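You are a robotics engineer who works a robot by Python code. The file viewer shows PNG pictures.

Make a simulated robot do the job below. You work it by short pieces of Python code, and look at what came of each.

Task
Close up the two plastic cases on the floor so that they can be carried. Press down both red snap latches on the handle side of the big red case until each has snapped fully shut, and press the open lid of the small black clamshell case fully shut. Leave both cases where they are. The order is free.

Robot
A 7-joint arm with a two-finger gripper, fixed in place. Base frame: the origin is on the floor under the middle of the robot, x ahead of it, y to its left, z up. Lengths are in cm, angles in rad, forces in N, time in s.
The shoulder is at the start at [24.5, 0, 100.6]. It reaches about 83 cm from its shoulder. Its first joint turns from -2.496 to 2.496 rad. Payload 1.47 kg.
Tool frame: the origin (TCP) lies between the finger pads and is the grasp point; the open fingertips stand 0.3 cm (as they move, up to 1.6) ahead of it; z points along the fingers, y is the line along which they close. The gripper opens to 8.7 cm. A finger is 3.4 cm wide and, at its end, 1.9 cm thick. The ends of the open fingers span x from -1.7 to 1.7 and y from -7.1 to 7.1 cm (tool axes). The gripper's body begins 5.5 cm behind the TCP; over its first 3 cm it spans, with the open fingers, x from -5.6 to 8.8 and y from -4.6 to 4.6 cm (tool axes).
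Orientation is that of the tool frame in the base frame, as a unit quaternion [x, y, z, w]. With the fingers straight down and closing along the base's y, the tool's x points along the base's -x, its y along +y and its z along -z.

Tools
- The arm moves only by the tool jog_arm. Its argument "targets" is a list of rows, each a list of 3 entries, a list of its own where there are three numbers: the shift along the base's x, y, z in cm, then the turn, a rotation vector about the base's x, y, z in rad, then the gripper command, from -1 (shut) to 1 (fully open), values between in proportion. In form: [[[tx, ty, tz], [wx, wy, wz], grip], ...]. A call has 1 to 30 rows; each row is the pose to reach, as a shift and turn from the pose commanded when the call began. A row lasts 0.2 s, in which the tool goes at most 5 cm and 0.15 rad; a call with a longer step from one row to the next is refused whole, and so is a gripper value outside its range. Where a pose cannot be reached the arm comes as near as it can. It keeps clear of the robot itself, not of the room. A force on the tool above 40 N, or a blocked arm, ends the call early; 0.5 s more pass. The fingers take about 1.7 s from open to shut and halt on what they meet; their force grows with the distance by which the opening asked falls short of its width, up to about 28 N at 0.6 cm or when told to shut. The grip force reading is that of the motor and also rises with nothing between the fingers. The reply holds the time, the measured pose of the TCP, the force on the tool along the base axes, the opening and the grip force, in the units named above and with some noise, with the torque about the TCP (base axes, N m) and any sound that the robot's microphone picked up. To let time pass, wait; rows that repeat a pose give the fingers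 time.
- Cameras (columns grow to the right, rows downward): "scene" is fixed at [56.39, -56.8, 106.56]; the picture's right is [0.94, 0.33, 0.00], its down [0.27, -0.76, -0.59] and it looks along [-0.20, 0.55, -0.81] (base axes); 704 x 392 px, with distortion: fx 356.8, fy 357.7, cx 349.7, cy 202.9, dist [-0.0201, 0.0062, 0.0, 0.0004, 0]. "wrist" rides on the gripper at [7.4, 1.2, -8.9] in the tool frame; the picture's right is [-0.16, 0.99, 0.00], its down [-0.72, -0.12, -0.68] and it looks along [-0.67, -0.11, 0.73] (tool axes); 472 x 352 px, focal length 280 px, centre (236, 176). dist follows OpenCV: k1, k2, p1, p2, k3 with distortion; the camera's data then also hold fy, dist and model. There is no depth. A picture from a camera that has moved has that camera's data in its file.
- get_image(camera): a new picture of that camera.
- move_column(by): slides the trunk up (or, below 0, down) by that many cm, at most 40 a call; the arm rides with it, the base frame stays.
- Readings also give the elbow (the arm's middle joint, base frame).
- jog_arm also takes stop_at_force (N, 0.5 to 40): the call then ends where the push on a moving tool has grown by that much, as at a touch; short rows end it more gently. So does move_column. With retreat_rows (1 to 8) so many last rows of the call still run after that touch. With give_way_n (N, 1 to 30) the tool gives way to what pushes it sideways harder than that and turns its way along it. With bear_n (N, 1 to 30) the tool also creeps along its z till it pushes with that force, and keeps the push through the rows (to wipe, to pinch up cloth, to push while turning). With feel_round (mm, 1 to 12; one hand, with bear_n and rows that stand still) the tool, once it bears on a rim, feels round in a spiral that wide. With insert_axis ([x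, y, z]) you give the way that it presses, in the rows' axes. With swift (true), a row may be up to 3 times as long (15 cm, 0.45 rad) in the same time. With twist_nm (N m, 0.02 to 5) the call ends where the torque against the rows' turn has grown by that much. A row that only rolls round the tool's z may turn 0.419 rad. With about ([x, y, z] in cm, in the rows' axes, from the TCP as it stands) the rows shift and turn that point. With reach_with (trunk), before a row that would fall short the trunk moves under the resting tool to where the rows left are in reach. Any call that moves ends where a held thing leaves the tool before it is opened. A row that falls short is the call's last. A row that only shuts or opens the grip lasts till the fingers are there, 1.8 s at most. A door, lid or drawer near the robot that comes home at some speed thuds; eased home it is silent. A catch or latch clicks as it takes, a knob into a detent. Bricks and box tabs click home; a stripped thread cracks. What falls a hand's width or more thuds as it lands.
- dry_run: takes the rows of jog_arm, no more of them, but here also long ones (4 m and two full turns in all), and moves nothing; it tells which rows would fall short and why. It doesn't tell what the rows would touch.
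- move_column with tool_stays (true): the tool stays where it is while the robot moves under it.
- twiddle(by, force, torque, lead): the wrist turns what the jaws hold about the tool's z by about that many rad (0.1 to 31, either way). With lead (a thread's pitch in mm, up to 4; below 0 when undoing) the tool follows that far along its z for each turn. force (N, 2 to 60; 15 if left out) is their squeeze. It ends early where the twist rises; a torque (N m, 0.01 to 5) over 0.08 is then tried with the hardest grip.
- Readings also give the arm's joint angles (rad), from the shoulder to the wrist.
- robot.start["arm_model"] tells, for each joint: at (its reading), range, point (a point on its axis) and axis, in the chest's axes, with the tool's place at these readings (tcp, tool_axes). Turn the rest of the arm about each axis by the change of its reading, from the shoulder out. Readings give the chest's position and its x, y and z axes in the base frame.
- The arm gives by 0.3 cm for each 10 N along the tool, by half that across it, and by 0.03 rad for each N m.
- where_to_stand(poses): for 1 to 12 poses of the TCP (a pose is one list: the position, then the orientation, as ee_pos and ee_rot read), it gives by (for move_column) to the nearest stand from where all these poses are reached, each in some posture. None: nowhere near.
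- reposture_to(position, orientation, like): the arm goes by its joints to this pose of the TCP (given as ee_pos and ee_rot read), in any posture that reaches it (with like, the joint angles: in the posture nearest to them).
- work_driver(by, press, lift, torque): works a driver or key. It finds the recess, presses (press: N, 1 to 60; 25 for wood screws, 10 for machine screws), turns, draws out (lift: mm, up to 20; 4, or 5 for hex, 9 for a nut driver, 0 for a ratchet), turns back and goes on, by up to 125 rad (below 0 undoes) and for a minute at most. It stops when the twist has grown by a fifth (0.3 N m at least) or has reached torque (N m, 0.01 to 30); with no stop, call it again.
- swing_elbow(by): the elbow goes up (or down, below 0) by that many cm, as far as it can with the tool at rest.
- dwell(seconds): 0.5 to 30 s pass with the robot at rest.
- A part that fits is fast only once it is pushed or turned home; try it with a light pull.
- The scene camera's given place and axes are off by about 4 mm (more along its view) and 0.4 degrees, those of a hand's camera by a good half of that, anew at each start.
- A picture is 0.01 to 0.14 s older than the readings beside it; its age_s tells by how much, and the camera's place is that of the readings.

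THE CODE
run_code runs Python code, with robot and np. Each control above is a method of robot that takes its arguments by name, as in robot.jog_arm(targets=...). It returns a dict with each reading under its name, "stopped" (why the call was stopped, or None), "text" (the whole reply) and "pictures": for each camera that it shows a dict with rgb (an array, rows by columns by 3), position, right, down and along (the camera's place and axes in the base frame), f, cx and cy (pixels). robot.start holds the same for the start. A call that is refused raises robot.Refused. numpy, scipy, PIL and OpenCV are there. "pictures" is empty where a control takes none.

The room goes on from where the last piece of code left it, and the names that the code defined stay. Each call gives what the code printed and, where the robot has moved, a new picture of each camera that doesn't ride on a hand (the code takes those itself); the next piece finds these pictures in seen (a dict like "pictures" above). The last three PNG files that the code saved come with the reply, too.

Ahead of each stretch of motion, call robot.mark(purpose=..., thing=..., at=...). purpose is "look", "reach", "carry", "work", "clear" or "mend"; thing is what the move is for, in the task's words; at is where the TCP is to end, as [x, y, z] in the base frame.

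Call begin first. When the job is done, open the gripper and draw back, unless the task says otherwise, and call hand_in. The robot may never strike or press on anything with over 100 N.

Request:
begin()

```text
The code runs in /workdir/runs/start0.
t: 0.0
ee_pos: [46.8, 15.34, 57.98]
ee_rot: [0.0, 1.0, -0.001, -0.001]
wrist_force: [0.1, -0.6, 0.1]
ft_torque: [0.0, 0.02, -0.02]
finger_gap: 8.69
grip_force: 0.1
joint angles: [-0.62, 0.124, -0.621, 0.592, -1.627, -0.686, -0.25]
elbow: [31.44, 19.08, 76.5]
trunk travel left (down, up): [-29.6, 94.4]
chest position: [-0.1, -0.06, 92.12]
chest axes: [[1.0, 0.0002, 0.0], [-0.0002, 1.0, 0.0], [0.0, 0.0, 1.0]]
at 0 s; pictures: scene
```

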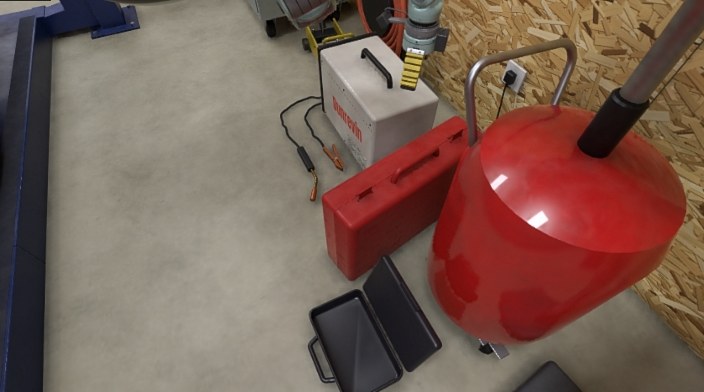

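```python
from PIL import Image
import cv2
print(robot.start.keys())
print(robot.start['text'])
print(robot.start['arm_model'])
s=robot.get_image(camera='scene'); w=robot.get_image(camera='wrist')
S0=s['pictures']['scene']; W0=w['pictures']['wrist']
print({k:v for k,v in S0.items() if k!='rgb'});print({k:v for k,v in W0.items() if k!='rgb'})
def crop(p,box,k,name):
    im=Image.fromarray(p['rgb']).crop(box)
    im=im.resize((im.width*k,im.height*k),Image.LANCZOS); im.save(name)
crop(S0,(290,100,490,290),5,'a.png')
crop(S0,(290,240,490,392),5,'b.png')
crop(W0,(0,0,472,352),2,'c.png')
```

```text
dict_keys(['stopped', 'text', 't', 'ee_pos', 'ee_rot', 'wrist_force', 'ft_torque', 'finger_gap', 'grip_force', 'joint angles', 'elbow', 'trunk travel left (down, up)', 'chest position', 'chest axes', 'pictures', 'arm_model'])
t: 0.0
ee_pos: [46.8, 15.34, 57.98]
ee_rot: [0.0, 1.0, -0.001, -0.001]
wrist_force: [0.1, -0.6, 0.1]
ft_torque: [0.0, 0.02, -0.02]
finger_gap: 8.69
grip_force: 0.1
joint angles: [-0.62, 0.124, -0.621, 0.592, -1.627, -0.686, -0.25]
elbow: [31.44, 19.08, 76.5]
trunk travel left (down, up): [-29.6, 94.4]
chest position: [-0.1, -0.06, 92.12]
chest axes: [[1.0, 0.0002, 0.0], [-0.0002, 1.0, 0.0], [0.0, 0.0, 1.0]]
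{'at': [-0.61977, 0.12444, -0.62116, 0.59097, -1.62612, -0.68661, -0.24976], 'range': [[-2.46091, 2.46091], [-0.41888, 0.64577], [-0.62832, 0.62832], [-0.29671, 0.64577], [-2.86234, 2.86234], [-0.68068, 0.68068], [-3.00197, 3.00197]], 'point': [[24.5, 0.0, 8.5], [25.92, 1.01, -9.21], [26.86, 5.04, -17.14], [31.34, 19.21, -15.76], [35.36, 18.18, -13.55], [46.83, 15.26, -15.84], [46.83, 15.26, -21.84]], 'axis': [[0.0, 0.0, -1.0], [1.7424, -2.4421, 0.0], [-1.516, -1.0816, -0.7292], [1.8735, -0.2491, -3.5253], [0.8553, -0.2182, 0.4699], [-0.7414, -2.907, -0.0005], [0.0001, 0.0001, -1.0]], 'slides': [False, False, False, False, False, False, False], 'tcp': [46.83, 15.26, -34.08], 'tool_axes': [[-1.0, -0.0001, -0.0001], [-0.0001, 1.0, 0.0001], [0.0001, 0.0001, -1.0]]}
{'position': array([ 56.39, -56.8 , 106.56]), 'right': array([0.9428, 0.3334, 0.    ]), 'down': array([ 0.2703, -0.7643, -0.5855]), 'along': array([-0.1952,  0.552 , -0.8107]), 'f': 356.8, 'cx': 349.7, 'cy': 202.9, 'fy': 357.7, 'dist': array([-0.0201,  0.0062,  0.    ,  0.0004,  0.    ]), 'model': 'radial', 'age_s': 0.131}
{'position': array([39.49, 16.4 , 67.06]), 'right': array([0.1571, 0.9876, 0.0011]), 'down': array([ 0.7233, -0.1158,  0.6808]), 'along': array([ 0.6725, -0.1062, -0.7324]), 'f': 279.7, 'cx': 236.0, 'cy': 176.0, 'age_s': 0.126}
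at 0 s; pictures: a.png, b.png, c.png
```

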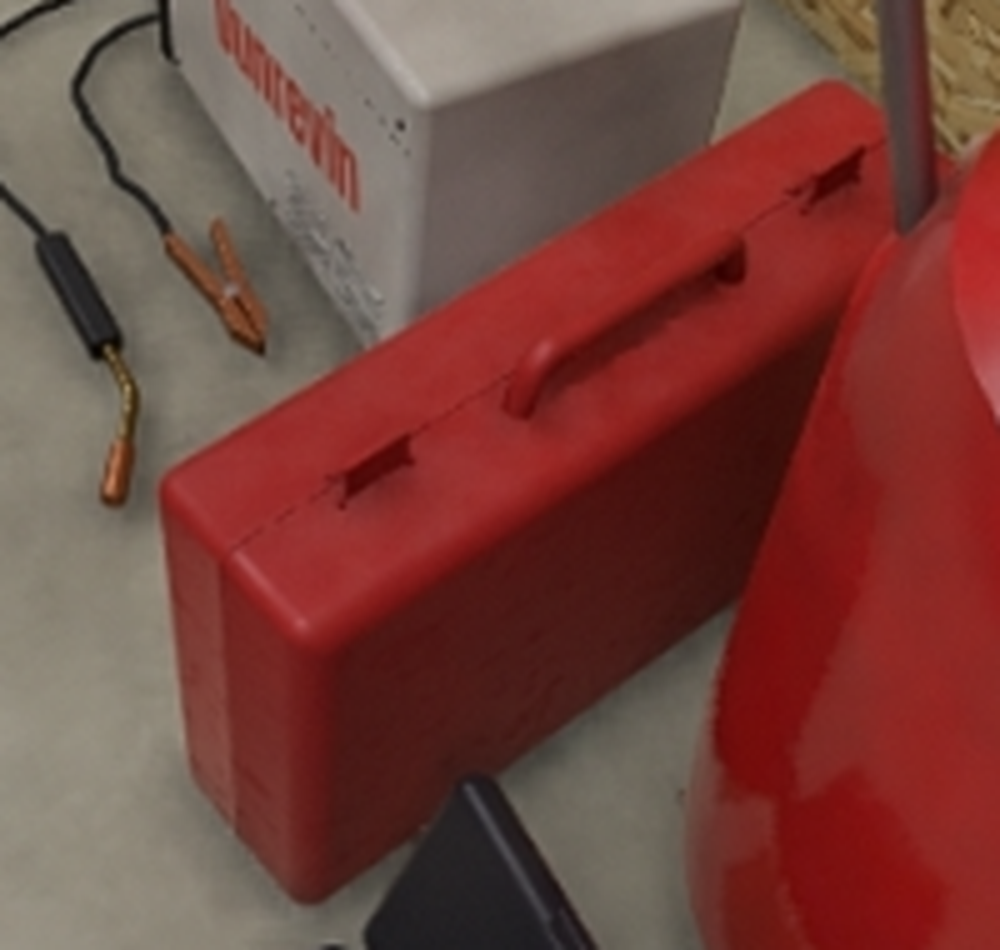

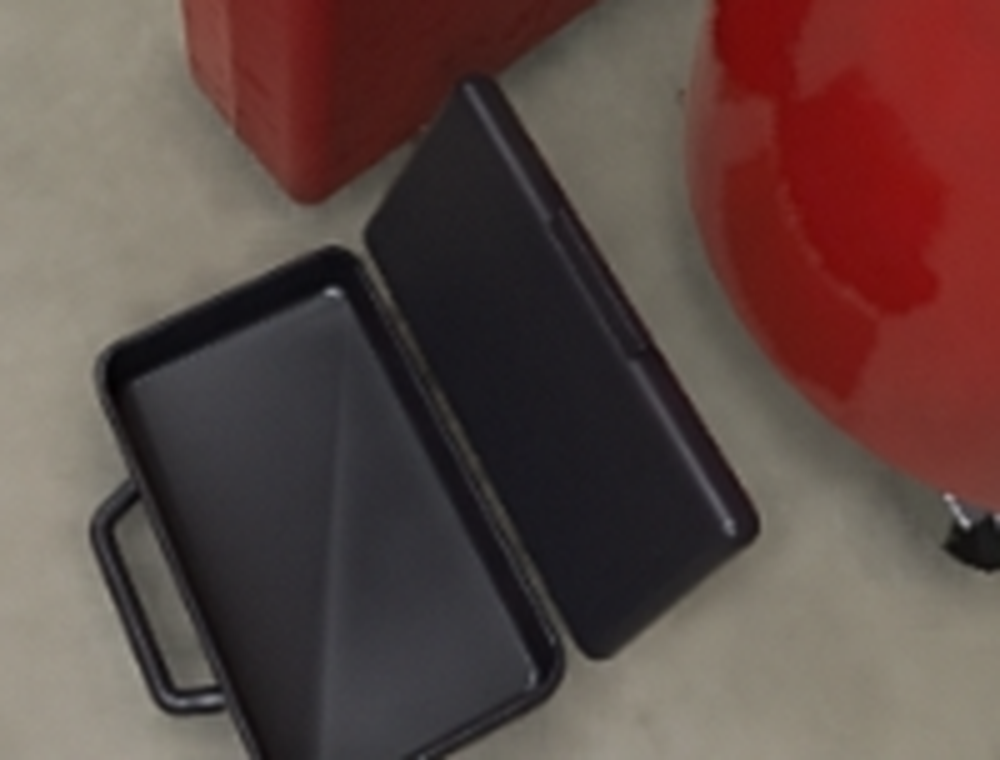

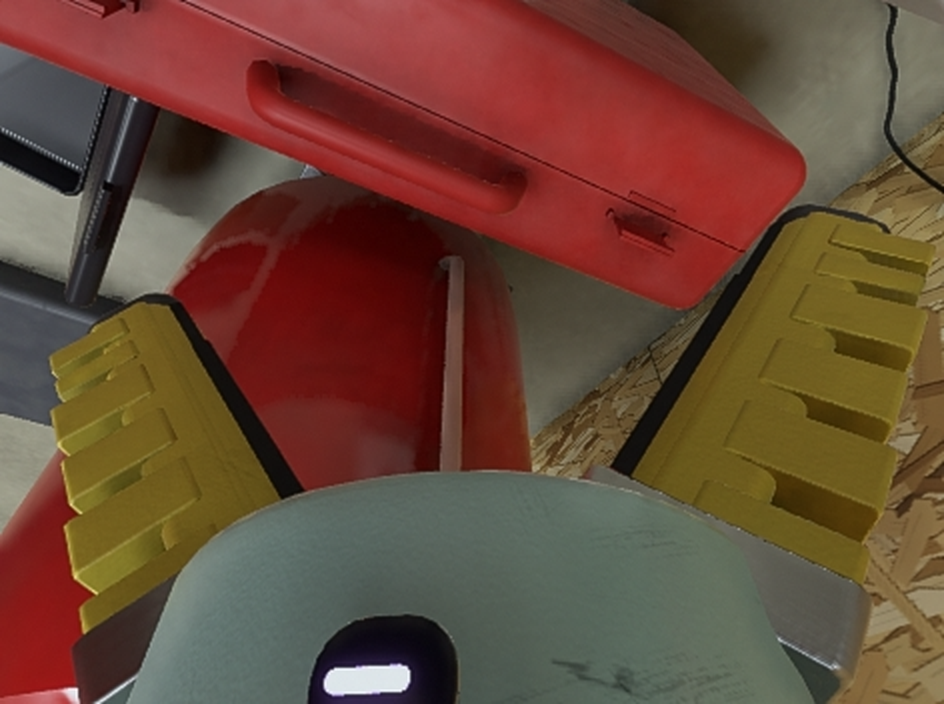

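```python
from PIL import ImageDraw
def ray(p,u,v):
    fy=p.get('fy',p['f'])
    if 'dist' in p:
        K=np.array([[p['f'],0,p['cx']],[0,fy,p['cy']],[0,0,1.]])
        x,y=cv2.undistortPoints(np.array([[[u,v]]],float),K,np.array(p['dist'],float))[0,0]
    else: x,y=(u-p['cx'])/p['f'],(v-p['cy'])/fy
    d=np.array(p['along'])+x*np.array(p['right'])+y*np.array(p['down'])
    return np.array(p['position'],float),d/np.linalg.norm(d)
def onz(p,u,v,z):
    o,d=ray(p,u,v); return o+d*(z-o[2])/d[2]
def proj(p,X):
    X=np.atleast_2d(np.array(X,float))-p['position']
    z=X@p['along']; x=X@p['right']/z; y=X@p['down']/z
    if 'dist' in p:
        k1,k2,p1,p2,k3=p['dist']; r2=x*x+y*y; k=1+k1*r2+k2*r2*r2
        x,y=x*k+2*p1*x*y+p2*(r2+2*x*x), y*k+p1*(r2+2*y*y)+2*p2*x*y
    return np.c_[p['f']*x+p['cx'],p.get('fy',p['f'])*y+p['cy']]
def tri(*obs):
    A=np.zeros((3,3));b=np.zeros(3);R=[]
    for p,u,v in obs:
        o,d=ray(p,u,v);M=np.eye(3)-np.outer(d,d);A+=M;b+=M@o;R.append((o,M))
    X=np.linalg.solve(A,b)
    return X.round(2),[round(float(np.linalg.norm(M@(X-o))),2) for o,M in R]
def avg(cam,n=8):
    ps=[robot.get_image(camera=cam)['pictures'][cam] for i in range(n)]
    p=dict(ps[0]); p['rgb']=np.mean([q['rgb'].astype(float) for q in ps],0).round().astype(np.uint8)
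    for k in ['position','right','down','along']: p[k]=np.mean([q[k] for q in ps],0)
    return p
def gcrop(p,box,k,name,step=10,gamma=1.0,pts=None,lines=None):
    a=(255*(p['rgb']/255.)**gamma).astype(np.uint8)
    im=Image.fromarray(a).crop(box); im=im.resize((im.width*k,im.height*k),Image.BICUBIC)
    d=ImageDraw.Draw(im)
    f=lambda u,v:((u-box[0]+.5)*k,(v-box[1]+.5)*k)
    for u in range((box[0]//step+1)*step,box[2],step):
        x=f(u,0)[0]; d.line([x,0,x,8],fill='yellow'); d.text((x+2,8),str(u),fill='yellow')
        for v in range((box[1]//step+1)*step,box[3],step):
            y=f(u,v)[1]; d.point([(x,y),(x+1,y),(x,y+1),(x+1,y+1)],fill='cyan')
    for v in range((box[1]//step+1)*step,box[3],step):
        y=f(0,v)[1]; d.line([0,y,8,y],fill='yellow'); d.text((10,y-4),str(v),fill='yellow')
    if pts is not None:
        for u,v in proj(p,pts):
            x,y=f(u,v); d.ellipse([x-3,y-3,x+3,y+3],outline='lime')
    if lines is not None:
        for L in lines:
            d.line([f(u,v) for u,v in proj(p,L)],fill='lime')
    im.save(name)
S0=avg('scene');W0=avg('wrist')
gcrop(W0,(280,60,420,170),8,'a.png')
gcrop(W0,(0,0,160,160),6,'b.png',gamma=0.7)
gcrop(S0,(380,105,480,195),10,'c.png')
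print(robot.get_image(camera='scene')['t'])
```

```text
Traceback (most recent call last):
  File "code2", line 53, in <module>
    print(robot.get_image(camera='scene')['t'])
          ~~~~~~~~~~~~~~~~~~~~~~~~~~~~~~~^^^^^
KeyError: 't'
at 0 s; pictures: a.png, b.png, c.png
```

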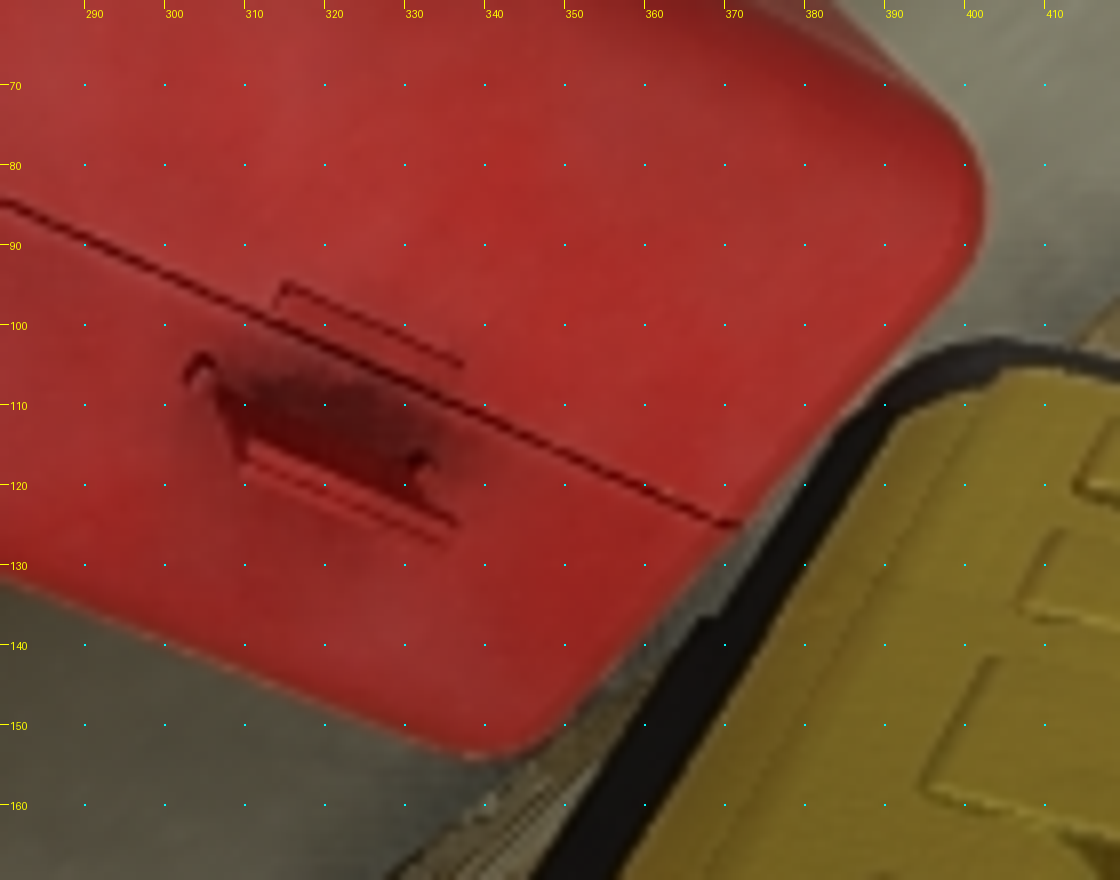

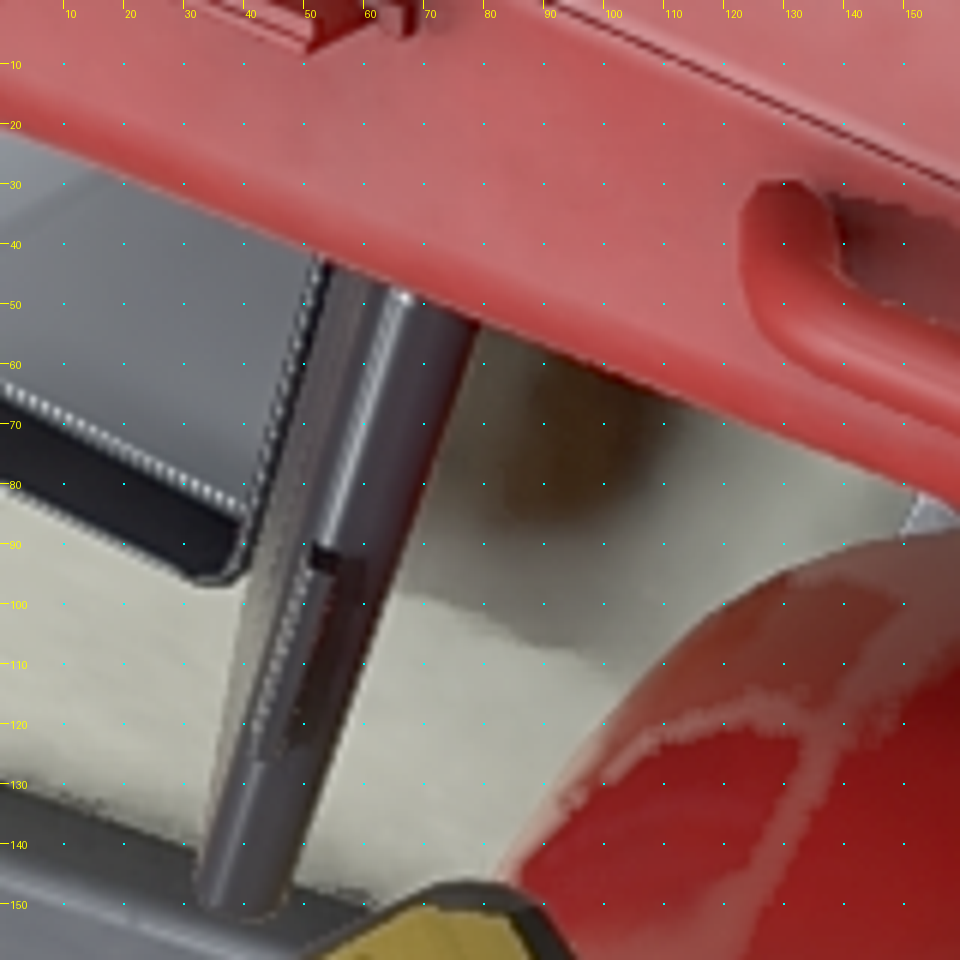

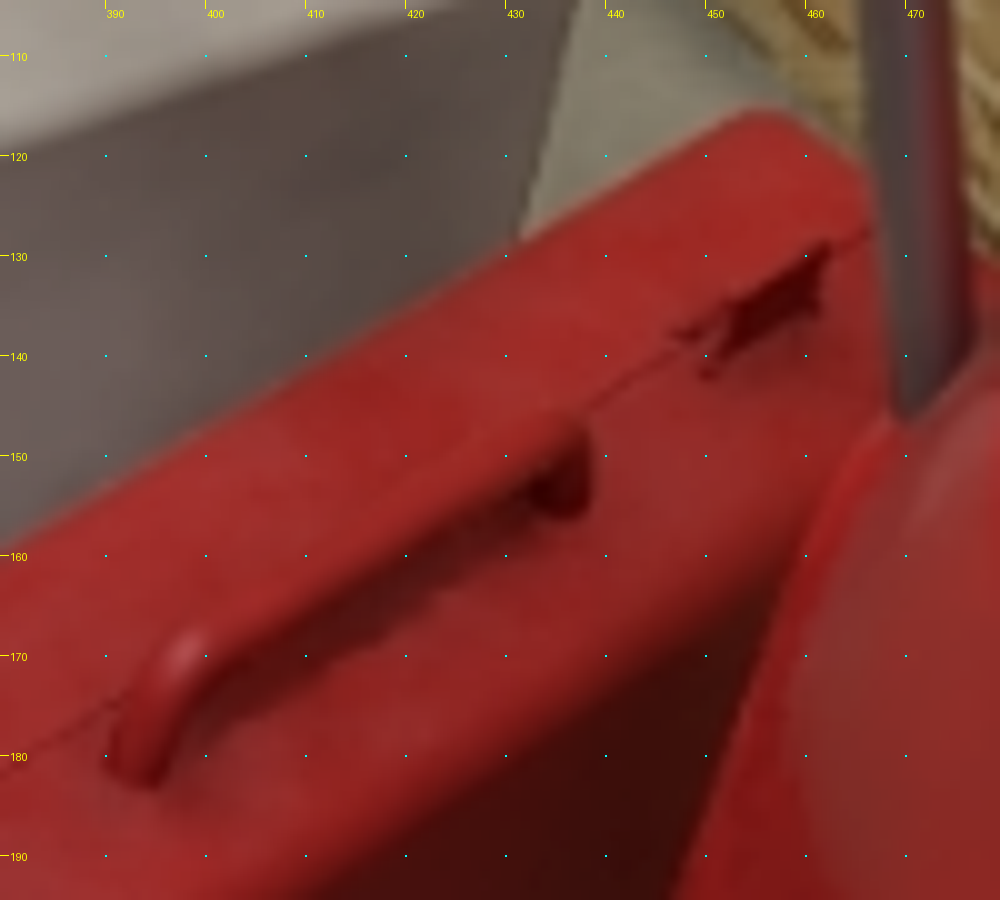

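```python
gcrop(S0,(315,165,395,240),12,'a.png')
gcrop(S0,(300,245,450,392),7,'b.png',gamma=0.55)
gcrop(S0,(435,115,475,155),22,'c.png',step=5,gamma=0.8)
print('handle foot near',tri((S0,393,180.5),(W0,130.5,35)))
print('handle foot far',tri((S0,435.5,154),(W0,257,91)))
print('latch far, hinge post near',tri((S0,450,141.5),(W0,304.5,106)))
print('latch far, hinge post far',tri((S0,460.5,135.5),(W0,332,117.5)))
print('latch far, tip far',tri((S0,462.3,128.7),(W0,336,127)))
print('latch far, tip near',tri((S0,452.3,134.5),(W0,309.5,117)))
print('keeper',tri((S0,446.5,138),(W0,314.8,95)))
```

```text
handle foot near (array([47.19,  3.4 , 33.78]), [0.01, 0.01])
handle foot far (array([55.88, 16.51, 33.89]), [0.01, 0.01])
latch far, hinge post near (array([58.8, 22.4, 34.2]), [0.02, 0.02])
latch far, hinge post far (array([61.27, 26.13, 33.97]), [0.02, 0.02])
latch far, tip far (array([61.09, 26.  , 36.61]), [0.07, 0.07])
latch far, tip near (array([58.86, 22.53, 36.82]), [0.01, 0.01])
keeper (array([57.59, 23.74, 33.96]), [0.03, 0.03])
at 0 s; pictures: a.png, b.png, c.png
```

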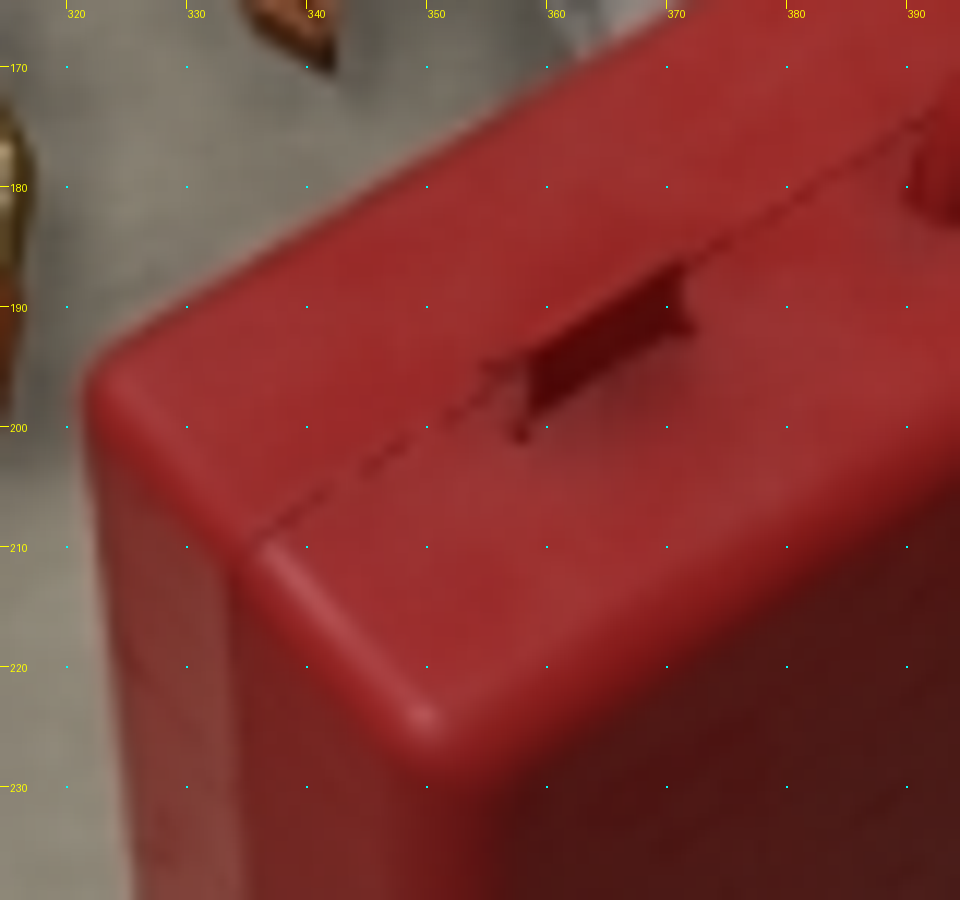

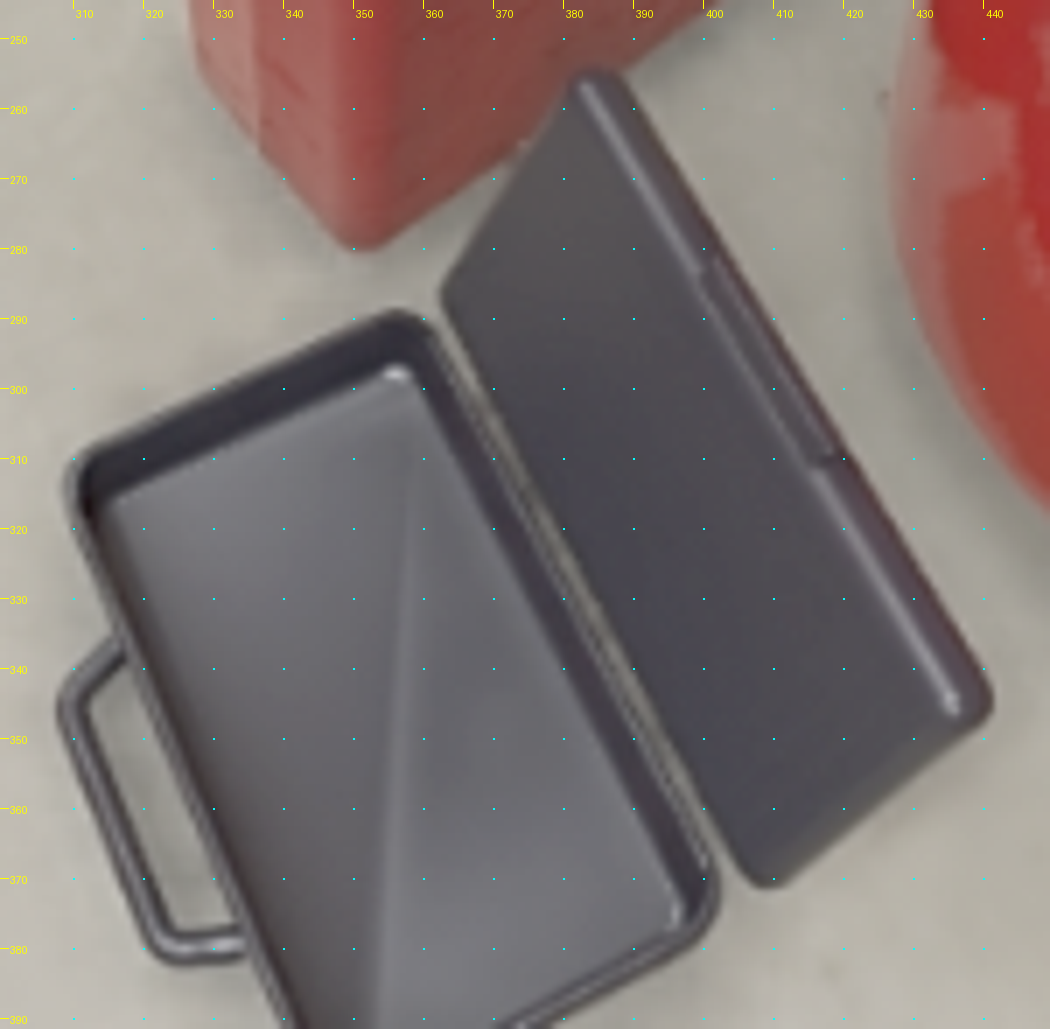

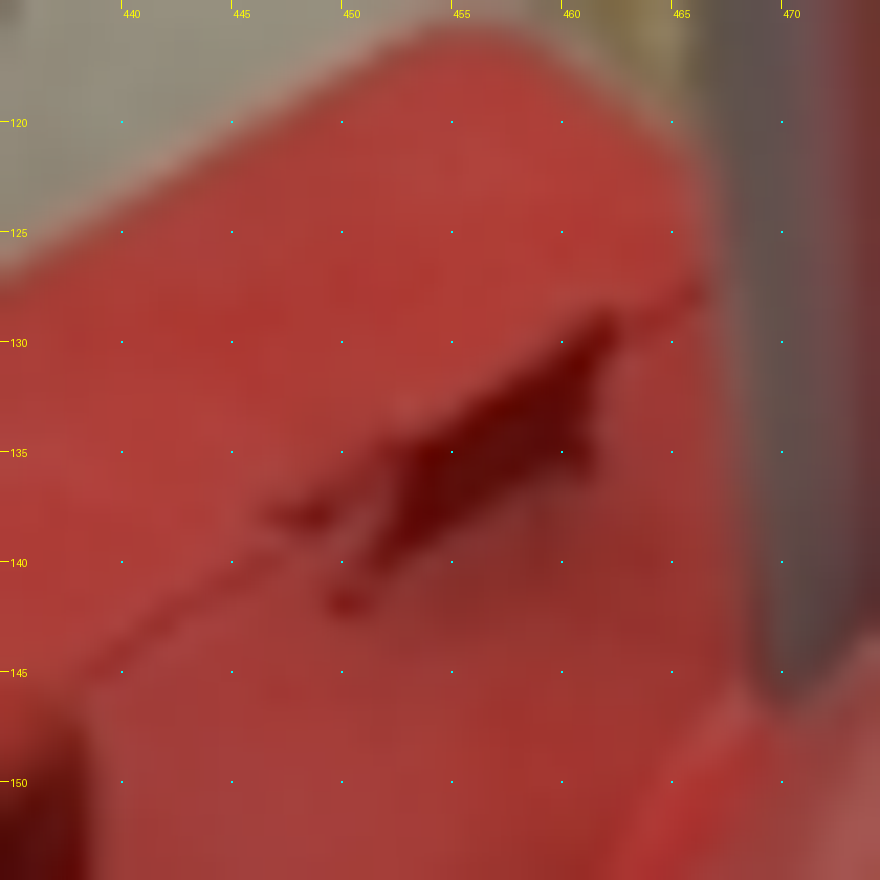

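```python
print('near latch tip far',tri((S0,371.3,186),(W0,50.5,8.3)))
print('near latch post far',tri((S0,371.5,191.3),(W0,67,3.5)))
print('near latch post near',onz(S0,357.6,200.3,34.1), 'tip near',onz(S0,358.3,194.3,36.6))
zt=33.75
for n,uv in dict(seam1=(336,209.5),seam2=(380,181),seam3=(440,144.2),seam4=(466,127.7),c1=(323,196.5),c2=(350,224.5),c3=(456,116.5)).items(): print(n,onz(S0,*uv,zt).round(2))
for n,uv in dict(seam1=(93,0),seam2=(159,30.3),seam3=(280,84.7),seam4=(369,124.7),c3=(399,84),c4=(340,152)).items(): print('w',n,onz(W0,*uv,zt).round(2))
print('red bottom',onz(S0,351,280,0.5),onz(S0,328,255,0.5))
print('lid tab near-red end',tri((S0,400.5,281.5),(W0,55,93)))
print('lid tab other end',tri((S0,417,309.5),(W0,45,126)))
print('lid corner',tri((S0,437.5,346),(W0,39,150)))
print('base corner',tri((S0,400,376),(W0,37,95.5)))
print('base inner corner',tri((S0,396,376),(W0,39,84)))
for z in (3.5,4.5):
  print(z,[onz(S0,*uv,z).round(1) for uv in [(359.5,286.5),(306.5,310),(404.5,376),(341,391),(372,391)]])
gcrop(S0,(400,0,704,392),3,'a.png',step=20)
gcrop(W0,(0,0,472,352),2,'b.png',step=20,gamma=.7)
```

```text
near latch tip far (array([42.99, -2.24, 36.36]), [0.13, 0.13])
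near latch post far (array([43.11, -1.87, 33.78]), [0.18, 0.18])
near latch post near [40.55010308 -6.03970432 34.1       ] tip near [40.6723226  -6.00348345 36.6       ]
seam1 [ 36.32 -10.26  33.75]
seam2 [44.02  2.13 33.75]
seam3 [56.32 20.87 33.75]
seam4 [62.31 30.29 33.75]
c1 [31.77 -7.6  33.75]
c2 [ 41.06 -13.24  33.75]
c3 [58.67 34.27 33.75]
w seam1 [43.42  0.96 33.75]
w seam2 [47.22  6.67 33.75]
w seam3 [55.58 19.43 33.75]
w seam4 [63.38 31.36 33.75]
w c3 [57.83 34.09 33.75]
w c4 [67.68 27.82 33.75]
red bottom [ 41.28332015 -12.84668803   0.5       ] [31.15546152 -7.0473077   0.5       ]
lid tab near-red end (array([ 56.46, -17.9 ,  21.99]), [0.2, 0.2])
lid tab other end (array([ 62.11, -23.57,  22.15]), [0.28, 0.28])
lid corner (array([ 68.42, -29.86,  20.48]), [0.0, 0.0])
base corner (array([ 62.99, -35.61,   4.78]), [0.13, 0.13])
base inner corner (array([ 61.78, -35.5 ,   1.96]), [0.26, 0.26])
3.5 [array([ 44.9, -15.2,   3.5]), array([ 32.5, -27.3,   3.5]), array([ 64.1, -35. ,   3.5]), array([ 49.4, -43.9,   3.5]), array([ 57. , -41.3,   3.5])]
4.5 [array([ 45. , -15.6,   4.5]), array([ 32.7, -27.6,   4.5]), array([ 64. , -35.2,   4.5]), array([ 49.5, -44.1,   4.5]), array([ 57. , -41.4,   4.5])]
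at 0 s; pictures: a.png, b.png
```

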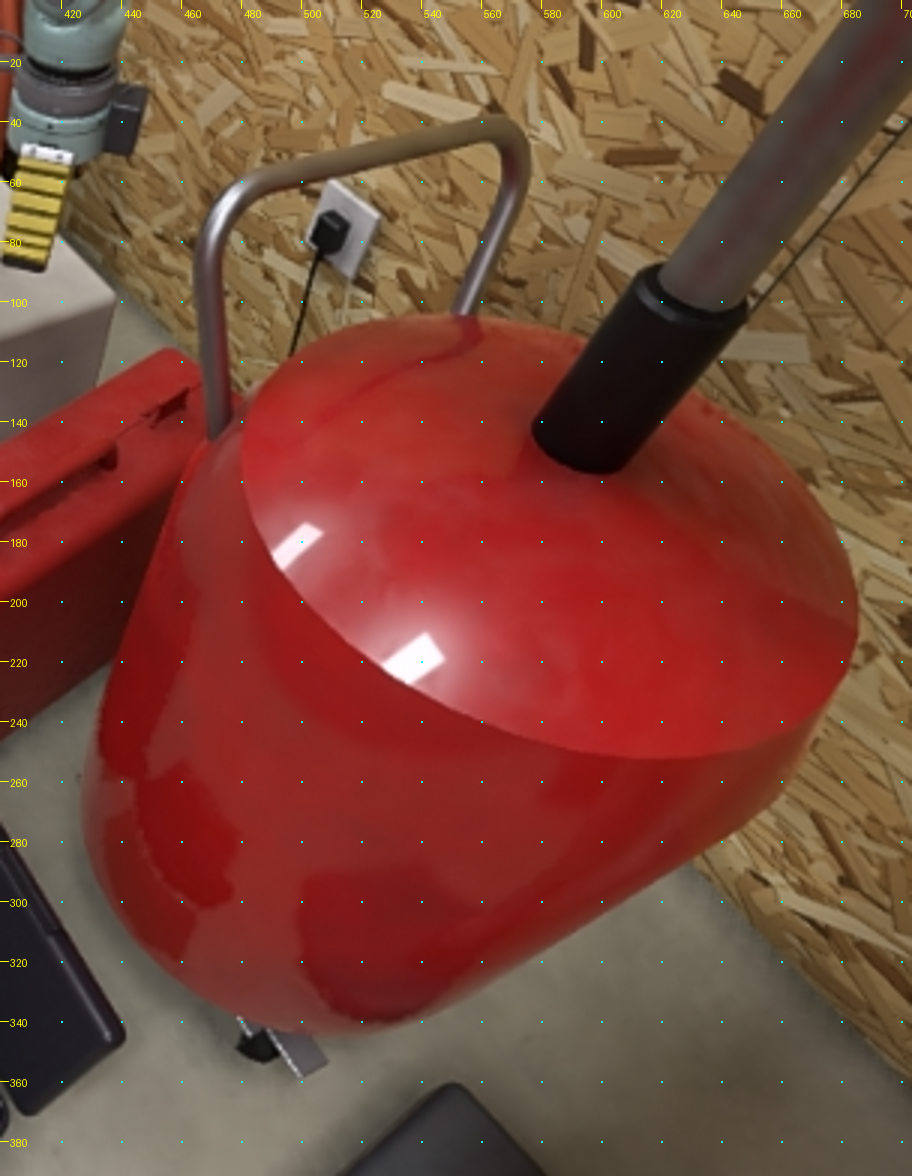

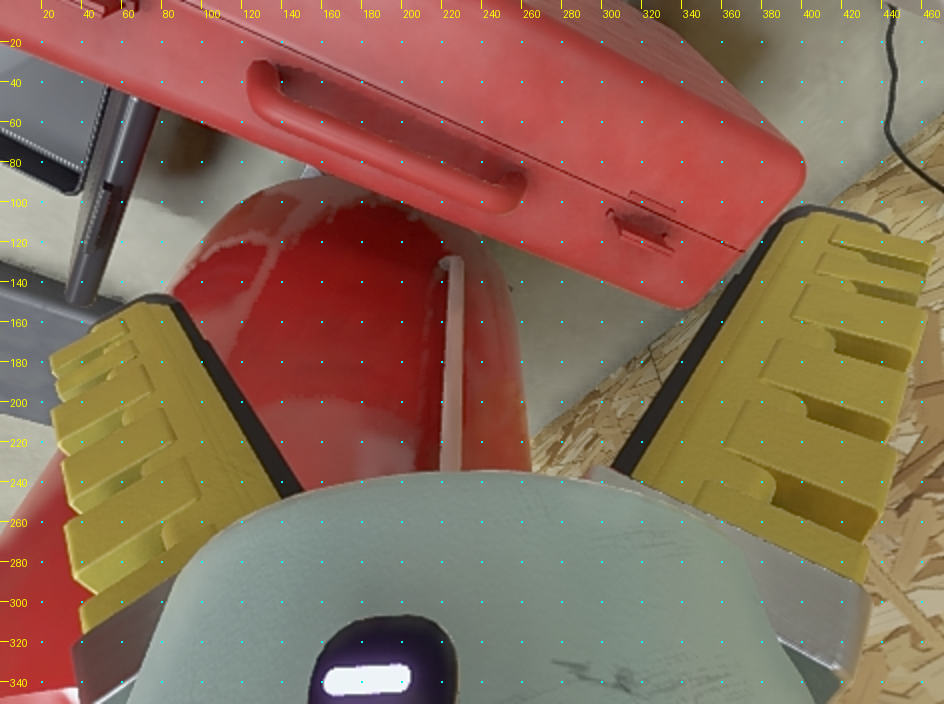

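```python
from scipy.optimize import least_squares
from scipy.spatial.transform import Rotation as Rot
sil=[(S0,432,238),(S0,445,200),(S0,457,169),(S0,560,332),(S0,600,307),(S0,650,276),(W0,262.5,180),(W0,265,220),(W0,28,228),(W0,2,270)]
def res(q):
    r=[]
    for p,u,v in sil:
        o,d=ray(p,u,v);d2=d[:2]/np.linalg.norm(d[:2]);e=q[:2]-o[:2]
        r.append(abs(d2[0]*e[1]-d2[1]*e[0])-q[2])
    return r
r=least_squares(res,[80,-10,20]);print('tank',r.x,np.round(r.fun,1))
TK=r.x
for uv in [(592,148),(631,100),(700,0)]:
    o,d=ray(S0,*uv); t=(TK[:2]-o[:2])@d[:2]/(d[:2]@d[:2]); print('pipe',o+t*d)
print('tank handle foot', tri((S0,472,145),(W0,225,235)),tri((S0,472,145),(W0,225,130)))
print('welder', [onz(S0,*uv,0).round(1) for uv in [(365,169),(324,110)]])
for z in (30,35,40): print(z,[onz(S0,*uv,z).round(1) for uv in [(375,121),(438,100),(320,52),(377,36)]])
print('wall',[onz(S0,*uv,0).round(1) for uv in [(630,287),(700,356),(455,115),(420,78)]],[onz(W0,*uv,0).round(1) for uv in [(266,220),(350,160),(465,58)]])
print('other box',[onz(S0,*uv,z).round(1) for uv in [(550,360),(513,391),(580,391)] for z in (0,10)])
```

```text
tank [80.68979928 -4.01943157 19.5134888 ] [ 0.   0.3  0.1  0.1  0.   0.   0.1 -0.2 -0.1 -0.3]
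pipe [80.42229203 -3.89790873 64.15385544]
pipe [80.62650108 -3.99038142 74.03199151]
pipe [79.97899568 -3.70364449 87.57274597]
tank handle foot (array([64.38, 10.27, 47.55]), [1.54, 1.54]) (array([61.07, 13.38, 40.13]), [3.69, 3.69])
welder [array([30.9, 33.3,  0. ]), array([ 2.4, 60.8, -0. ])]
30 [array([34.9, 28.2, 30. ]), array([51.7, 45.2, 30. ]), array([ 3.5, 58.5, 30. ]), array([20.8, 76.8, 30. ])]
35 [array([36.3, 22.6, 35. ]), array([52. , 38.5, 35. ]), array([ 7., 51., 35.]), array([23.1, 68. , 35. ])]
40 [array([37.7, 17.1, 40. ]), array([52.3, 31.9, 40. ]), array([10.4, 43.5, 40. ]), array([25.4, 59.3, 40. ])]
wall [array([125.6,  14.4,   0. ]), array([142.5,  -1.6,   0. ]), array([59.1, 77.3,  0. ]), array([38.2, 99. ,  0. ])] [array([125.6,  14.4,   0. ]), array([100. ,  42.8,   0. ]), array([72.1, 65.9,  0. ])]
other box [array([102. , -16.7,   0. ]), array([ 97.7, -20.5,  10. ]), array([ 92.8, -28.2,   0. ]), array([ 89.4, -30.9,  10. ]), array([109.9, -22.3,   0. ]), array([104.9, -25.5,  10. ])]
at 0 s; pictures: none, as the robot has not moved
```

```python
A=np.array([0.548,0.837,0]);A/=np.linalg.norm(A);N=np.array([-A[1],A[0],0]);Z=np.array([0,0,1.])
Hf=np.array([60.03,24.27,34.1]);Hn=np.array([41.8,-4.0,34.0])
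def Rax(x,z):
    z=np.array(z,float);z/=np.linalg.norm(z);x=np.array(x,float);x=x-z*(x@z);x/=np.linalg.norm(x)
    return Rot.from_matrix(np.c_[x,np.cross(z,x),z])
RL=Rax(N,-Z)
P=lambda p,R:[*map(float,p),*map(float,R.as_quat())]
lat=[P(H+N*d+Z*z,RL) for H in (Hf,Hn) for d,z in ((-3,8),(-3,3),(2,1))]
print(robot.where_to_stand(poses=lat)['text'])
Hh=np.array([0.696,-0.718,0]);B=np.array([0.718,0.696,0]);HB=np.array([54.8,-25.1,4.5])
def lidR(t,s=1): return Rax(s*Hh,-Z*np.cos(t)+B*np.sin(t))
for s in (1,-1):
  for th,t in ((110,0),(90,10),(60,30),(30,45),(30,60),(15,45),(0,0),(0,20)):
    p=HB+17*(-B*np.cos(np.radians(th))+Z*np.sin(np.radians(th)))+Z*(3 if th==0 else 0)
    print(s,th,t,p.round(1),robot.where_to_stand(poses=[P(p,lidR(np.radians(t),s))])['text'])
cur=np.array(robot.start['ee_pos']);Rc=Rot.from_quat(robot.start['ee_rot'])
rows=[[list(np.array(q[:3])-cur),list((RL*Rc.inv()).as_rotvec()),-1] for q in lat]
print(robot.dry_run(targets=rows)['text'])
```

```text
by: None
1 110 0 [ 59.  -21.1  20.5] by: -20.0
1 90 10 [ 54.8 -25.1  21.5] by: -20.0
1 60 30 [ 48.7 -31.   19.2] by: None
1 30 45 [ 44.2 -35.3  13. ] by: None
1 30 60 [ 44.2 -35.3  13. ] by: None
1 15 45 [ 43.  -36.5   8.9] by: None
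1 0 0 [ 42.6 -36.9   7.5] by: None
1 0 20 [ 42.6 -36.9   7.5] by: None
-1 110 0 [ 59.  -21.1  20.5] by: -20.0
-1 90 10 [ 54.8 -25.1  21.5] by: -20.0
-1 60 30 [ 48.7 -31.   19.2] by: None
-1 30 45 [ 44.2 -35.3  13. ] by: None
-1 30 60 [ 44.2 -35.3  13. ] by: None
-1 15 45 [ 43.  -36.5   8.9] by: None
-1 0 0 [ 42.6 -36.9   7.5] by: None
-1 0 20 [ 42.6 -36.9   7.5] by: None
would fall short: row 1, 2, 3 (row 1: the arm can't take that pose from this posture; short by 0.5 cm and 0.017 rad; another posture of the arm reaches the last pose; with reach_with the robot looks for a place from which the rows are in reach)
at 0 s; pictures: scene
```

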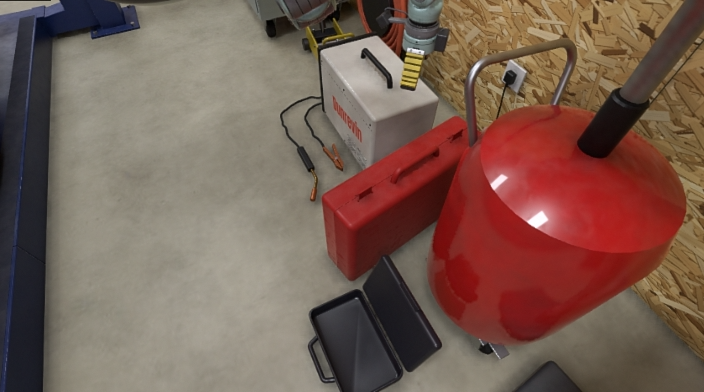

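```python
AM=robot.start['arm_model'];q0=np.array(AM['at']);RNG=np.array(AM['range']);PT=np.array(AM['point']);AX=np.array(AM['axis'])
print(np.linalg.norm(AX,axis=1))
CH=np.array(robot.start['chest position'])
def fk(q,dz=0,allp=False):
    R=np.eye(3);t=np.zeros(3);pts=[]
    for i in range(7):
        pts.append(R@PT[i]+t)
        Ri=Rot.from_rotvec(AX[i]*(q[i]-q0[i])).as_matrix()
        t=t+R@(PT[i]-Ri@PT[i]);R=R@Ri
    o=CH+[0,0,dz]
    p=R@np.array(AM['tcp'])+t+o;Rt=R@np.array(AM['tool_axes']).T
    return (p,Rt,np.array(pts)+o) if allp else (p,Rt)
def ik(p,R,dz,qs,w=0.02):
    Rm=R.as_matrix()
    def f(q):
        pp,RR=fk(q,dz);return np.r_[pp-p,30*Rot.from_matrix(RR@Rm.T).as_rotvec(),w*(q-qs)*np.linalg.norm(AX,axis=1)]
    r=least_squares(f,np.clip(qs,RNG[:,0]+1e-4,RNG[:,1]-1e-4),bounds=(RNG[:,0],RNG[:,1]),max_nfev=60)
    return r.x,np.linalg.norm(r.fun[:6])
for q in lat: print(np.round(q[:3],1),robot.where_to_stand(poses=[q])['text'])
for dz in (0,-5,-10,-15,-20,-29):
    qs=q0.copy();print('dz',dz)
    for q in lat:
        qs,e=ik(np.array(q[:3]),RL,dz,qs);print('  ',qs.round(2),round(e,2),fk(qs,dz,True)[2][3].round(0))
```

```text
[1.         2.99996836 1.9999618  3.99997414 0.99997767 3.00005387
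 1.00000001]
[62.5 22.6 42.1] by: -20.0
[62.5 22.6 37.1] by: -20.0
[58.4 25.4 35.1] by: -20.0
[44.3 -5.6 42. ] by: 0.0
[44.3 -5.6 37. ] by: 0.0
[40.1 -2.9 35. ] by: 0.0
dz 0
   [-0.32  0.16 -0.13  0.26 -0.22 -0.47  1.04] 9.48 [42. 11. 72.]
   [-0.32  0.13 -0.13  0.26 -0.22 -0.43  1.02] 11.92 [41. 11. 71.]
   [-0.42  0.11 -0.13  0.26 -0.23 -0.41  1.12] 11.57 [39. 12. 70.]
   [ 0.41  0.23 -0.02 -0.07 -0.06 -0.13  0.24] 0.0 [46. -6. 76.]
   [ 0.43  0.14 -0.02  0.03 -0.08 -0.18  0.24] 0.0 [44. -5. 71.]
   [ 0.35  0.1  -0.01  0.01 -0.05 -0.12  0.28] 0.0 [42. -4. 69.]
dz -5
   [-0.33  0.19 -0.14  0.26 -0.22 -0.51  1.05] 7.48 [43. 12. 69.]
   [-0.32  0.16 -0.13  0.26 -0.22 -0.47  1.04] 9.48 [42. 11. 67.]
   [-0.43  0.14 -0.13  0.26 -0.23 -0.45  1.14] 8.91 [40. 13. 66.]
   [ 0.43  0.3  -0.1  -0.15 -0.4  -0.11  0.7 ] 0.0 [47. -5. 76.]
   [ 0.45  0.22 -0.09 -0.08 -0.39 -0.13  0.61] 0.0 [46. -6. 71.]
   [ 0.28  0.18 -0.03 -0.09 -0.31 -0.05  0.64] 0.0 [45. -3. 68.]
dz -10
   [-0.33  0.23 -0.14  0.26 -0.21 -0.55  1.06] 5.94 [43. 12. 67.]
   [-0.33  0.19 -0.14  0.26 -0.22 -0.51  1.05] 7.48 [43. 12. 64.]
   [-0.43  0.17 -0.14  0.26 -0.22 -0.49  1.15] 6.67 [41. 13. 63.]
   [ 0.46  0.38 -0.13 -0.21 -0.35 -0.11  0.69] 0.0 [47. -5. 76.]
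   [ 0.43  0.3  -0.1  -0.15 -0.41 -0.11  0.7 ] 0.0 [47. -5. 71.]
   [ 0.23  0.25 -0.01 -0.18 -0.31 -0.02  0.68] 0.0 [47. -2. 68.]
dz -15
   [-0.33  0.27 -0.14  0.26 -0.2  -0.6   1.06] 4.89 [44. 12. 64.]
   [-0.33  0.23 -0.14  0.26 -0.21 -0.55  1.06] 5.94 [43. 12. 62.]
   [-0.44  0.21 -0.14  0.26 -0.22 -0.54  1.16] 4.89 [42. 14. 61.]
   [ 0.57  0.46 -0.22 -0.25 -0.18 -0.14  0.6 ] 0.0 [45. -6. 76.]
   [ 0.45  0.38 -0.12 -0.21 -0.3  -0.11  0.63] 0.0 [47. -6. 71.]
   [ 0.24  0.33 -0.   -0.24 -0.24 -0.01  0.58] 0.0 [47. -3. 67.]
dz -20
   [-0.33  0.31 -0.15  0.26 -0.18 -0.64  1.07] 4.36 [44. 12. 62.]
   [-0.33  0.27 -0.14  0.26 -0.2  -0.6   1.06] 4.89 [44. 12. 59.]
   [-0.44  0.25 -0.14  0.26 -0.21 -0.58  1.17] 3.61 [42. 14. 58.]
   [ 0.2   0.55  0.19 -0.25 -0.05 -0.22  0.05] 0.0 [42. -4. 76.]
   [ 0.29  0.47  0.14 -0.23  0.11 -0.16 -0.07] 0.0 [45. -6. 71.]
   [-0.18  0.4   0.63 -0.27  0.75 -0.16 -1.17] 1.2 [42. -3. 70.]
dz -29
   [-0.31  0.4  -0.14  0.23 -0.12 -0.68  1.1 ] 4.78 [44. 12. 58.]
   [-0.33  0.34 -0.15  0.26 -0.17 -0.67  1.08] 4.3 [44. 12. 55.]
   [-0.44  0.33 -0.15  0.26 -0.18 -0.66  1.18] 2.62 [43. 14. 54.]
   [-0.68  0.65  0.63 -0.06 -0.36 -0.49  0.07] 1.72 [35.  0. 69.]
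   [-0.55  0.61  0.63 -0.13 -0.25 -0.38 -0.02] 0.0 [36. -0. 68.]
   [-0.53  0.63  0.63 -0.22 -0.4  -0.27  0.15] 0.0 [35. -1. 68.]
at 0 s; pictures: scene
```

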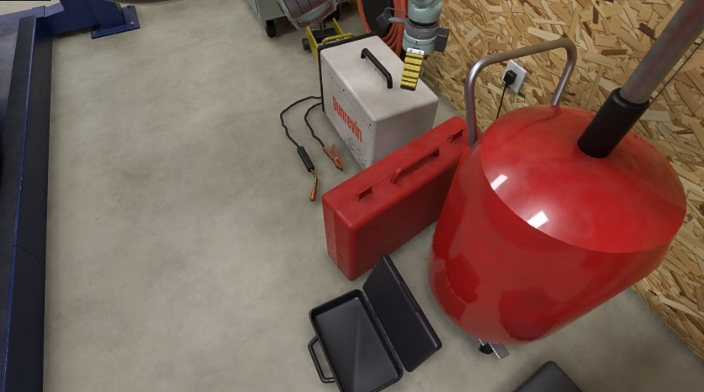

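```python
ST={'p':np.array(robot.start['ee_pos'],float),'R':Rot.from_quat(robot.start['ee_rot']),'g':1.0}
def dry(poses,dz=0):
    rows=[[list(map(float,np.array(p)-ST['p']-Z*dz)),list(map(float,(R*ST['R'].inv()).as_rotvec())),-1] for p,R in poses]
    return robot.dry_run(targets=rows)['text']
L=[(H+N*d+Z*z,RL) for H in (Hf,Hn) for d,z in ((-3,8),(-3,3),(2,1),(2,8))]
for dz in (0,-3,-5,-8,-10,-12,-15,-20,-25,-29): print(dz,dry(L,dz))
for dz in (-5,-10,-15): print(dz,robot.where_to_stand(poses=[P(p-Z*dz,R) for p,R in L])['text'])
```

```text
0 would fall short: row 1, 2, 3, 4 (row 1: the arm can't take that pose from this posture; short by 0.5 cm and 0.017 rad; another posture of the arm reaches the last pose; with reach_with the robot looks for a place from which the rows are in reach)
-3 would fall short: row 2, 3 (row 2: the arm can't take that pose from this posture; short by 2.6 cm and 0.0 rad; another posture of the arm reaches the last pose; with reach_with the robot looks for a place from which the rows are in reach)
-5 would fall short: row 2, 8 (row 2: the arm can't take that pose from this posture; short by 0.8 cm and 0.0 rad; the last pose is in reach with the trunk moved by 5.0 cm; with reach_with the robot looks for a place from which the rows are in reach)
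-8 would fall short: row 5, 8 (row 5: joint 3, 4 at its end (1 is at the shoulder); short by 1.2 cm and 0.0 rad; the last pose is in reach with the trunk moved by 5.0 cm; with reach_with the robot looks for a place from which the rows are in reach)
-10 would fall short: row 5, 8 (row 5: joint 3, 4 at its end (1 is at the shoulder); short by 6.1 cm and 0.0 rad; the last pose is in reach with the trunk moved by 10.0 cm; with reach_with the robot looks for a place from which the rows are in reach)
-12 would fall short: row 5, 6, 7, 8 (row 5: joint 4, 6 at its end (1 is at the shoulder); short by 8.7 cm and 0.0 rad; the last pose is in reach with the trunk moved by 10.0 cm; with reach_with the robot looks for a place from which the rows are in reach)
-15 would fall short: row 5, 6, 7, 8 (row 5: joint 4, 6 at its end (1 is at the shoulder); short by 10.4 cm and 0.0 rad; the last pose is in reach with the trunk moved by 15.0 cm; with reach_with the robot looks for a place from which the rows are in reach)
-20 would fall short: row 1, 4, 5, 6, 7, 8 (row 1: joint 3, 6 at its end (1 is at the shoulder); short by 15.7 cm and 0.506 rad; the last pose is in reach with the trunk moved by 20.0 cm; with reach_with the robot looks for a place from which the rows are in reach)
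-25 would fall short: row 1, 2, 3, 4, 5, 6, 7, 8 (row 1: joint 3, 6 at its end (1 is at the shoulder); short by 18.5 cm and 0.541 rad; the last pose is in reach with the trunk moved by 25.0 cm; with reach_with the robot looks for a place from which the rows are in reach)
-29 would fall short: row 1, 2, 3, 4, 5, 6, 7, 8 (row 1: joint 3, 6 at its end (1 is at the shoulder); short by 20.8 cm and 0.559 rad; the last pose is in reach with the trunk moved by 30.0 cm; with reach_with the robot looks for a place from which the rows are in reach)
-5 by: None
-10 by: None
-15 by: None
at 0 s; pictures: scene
```

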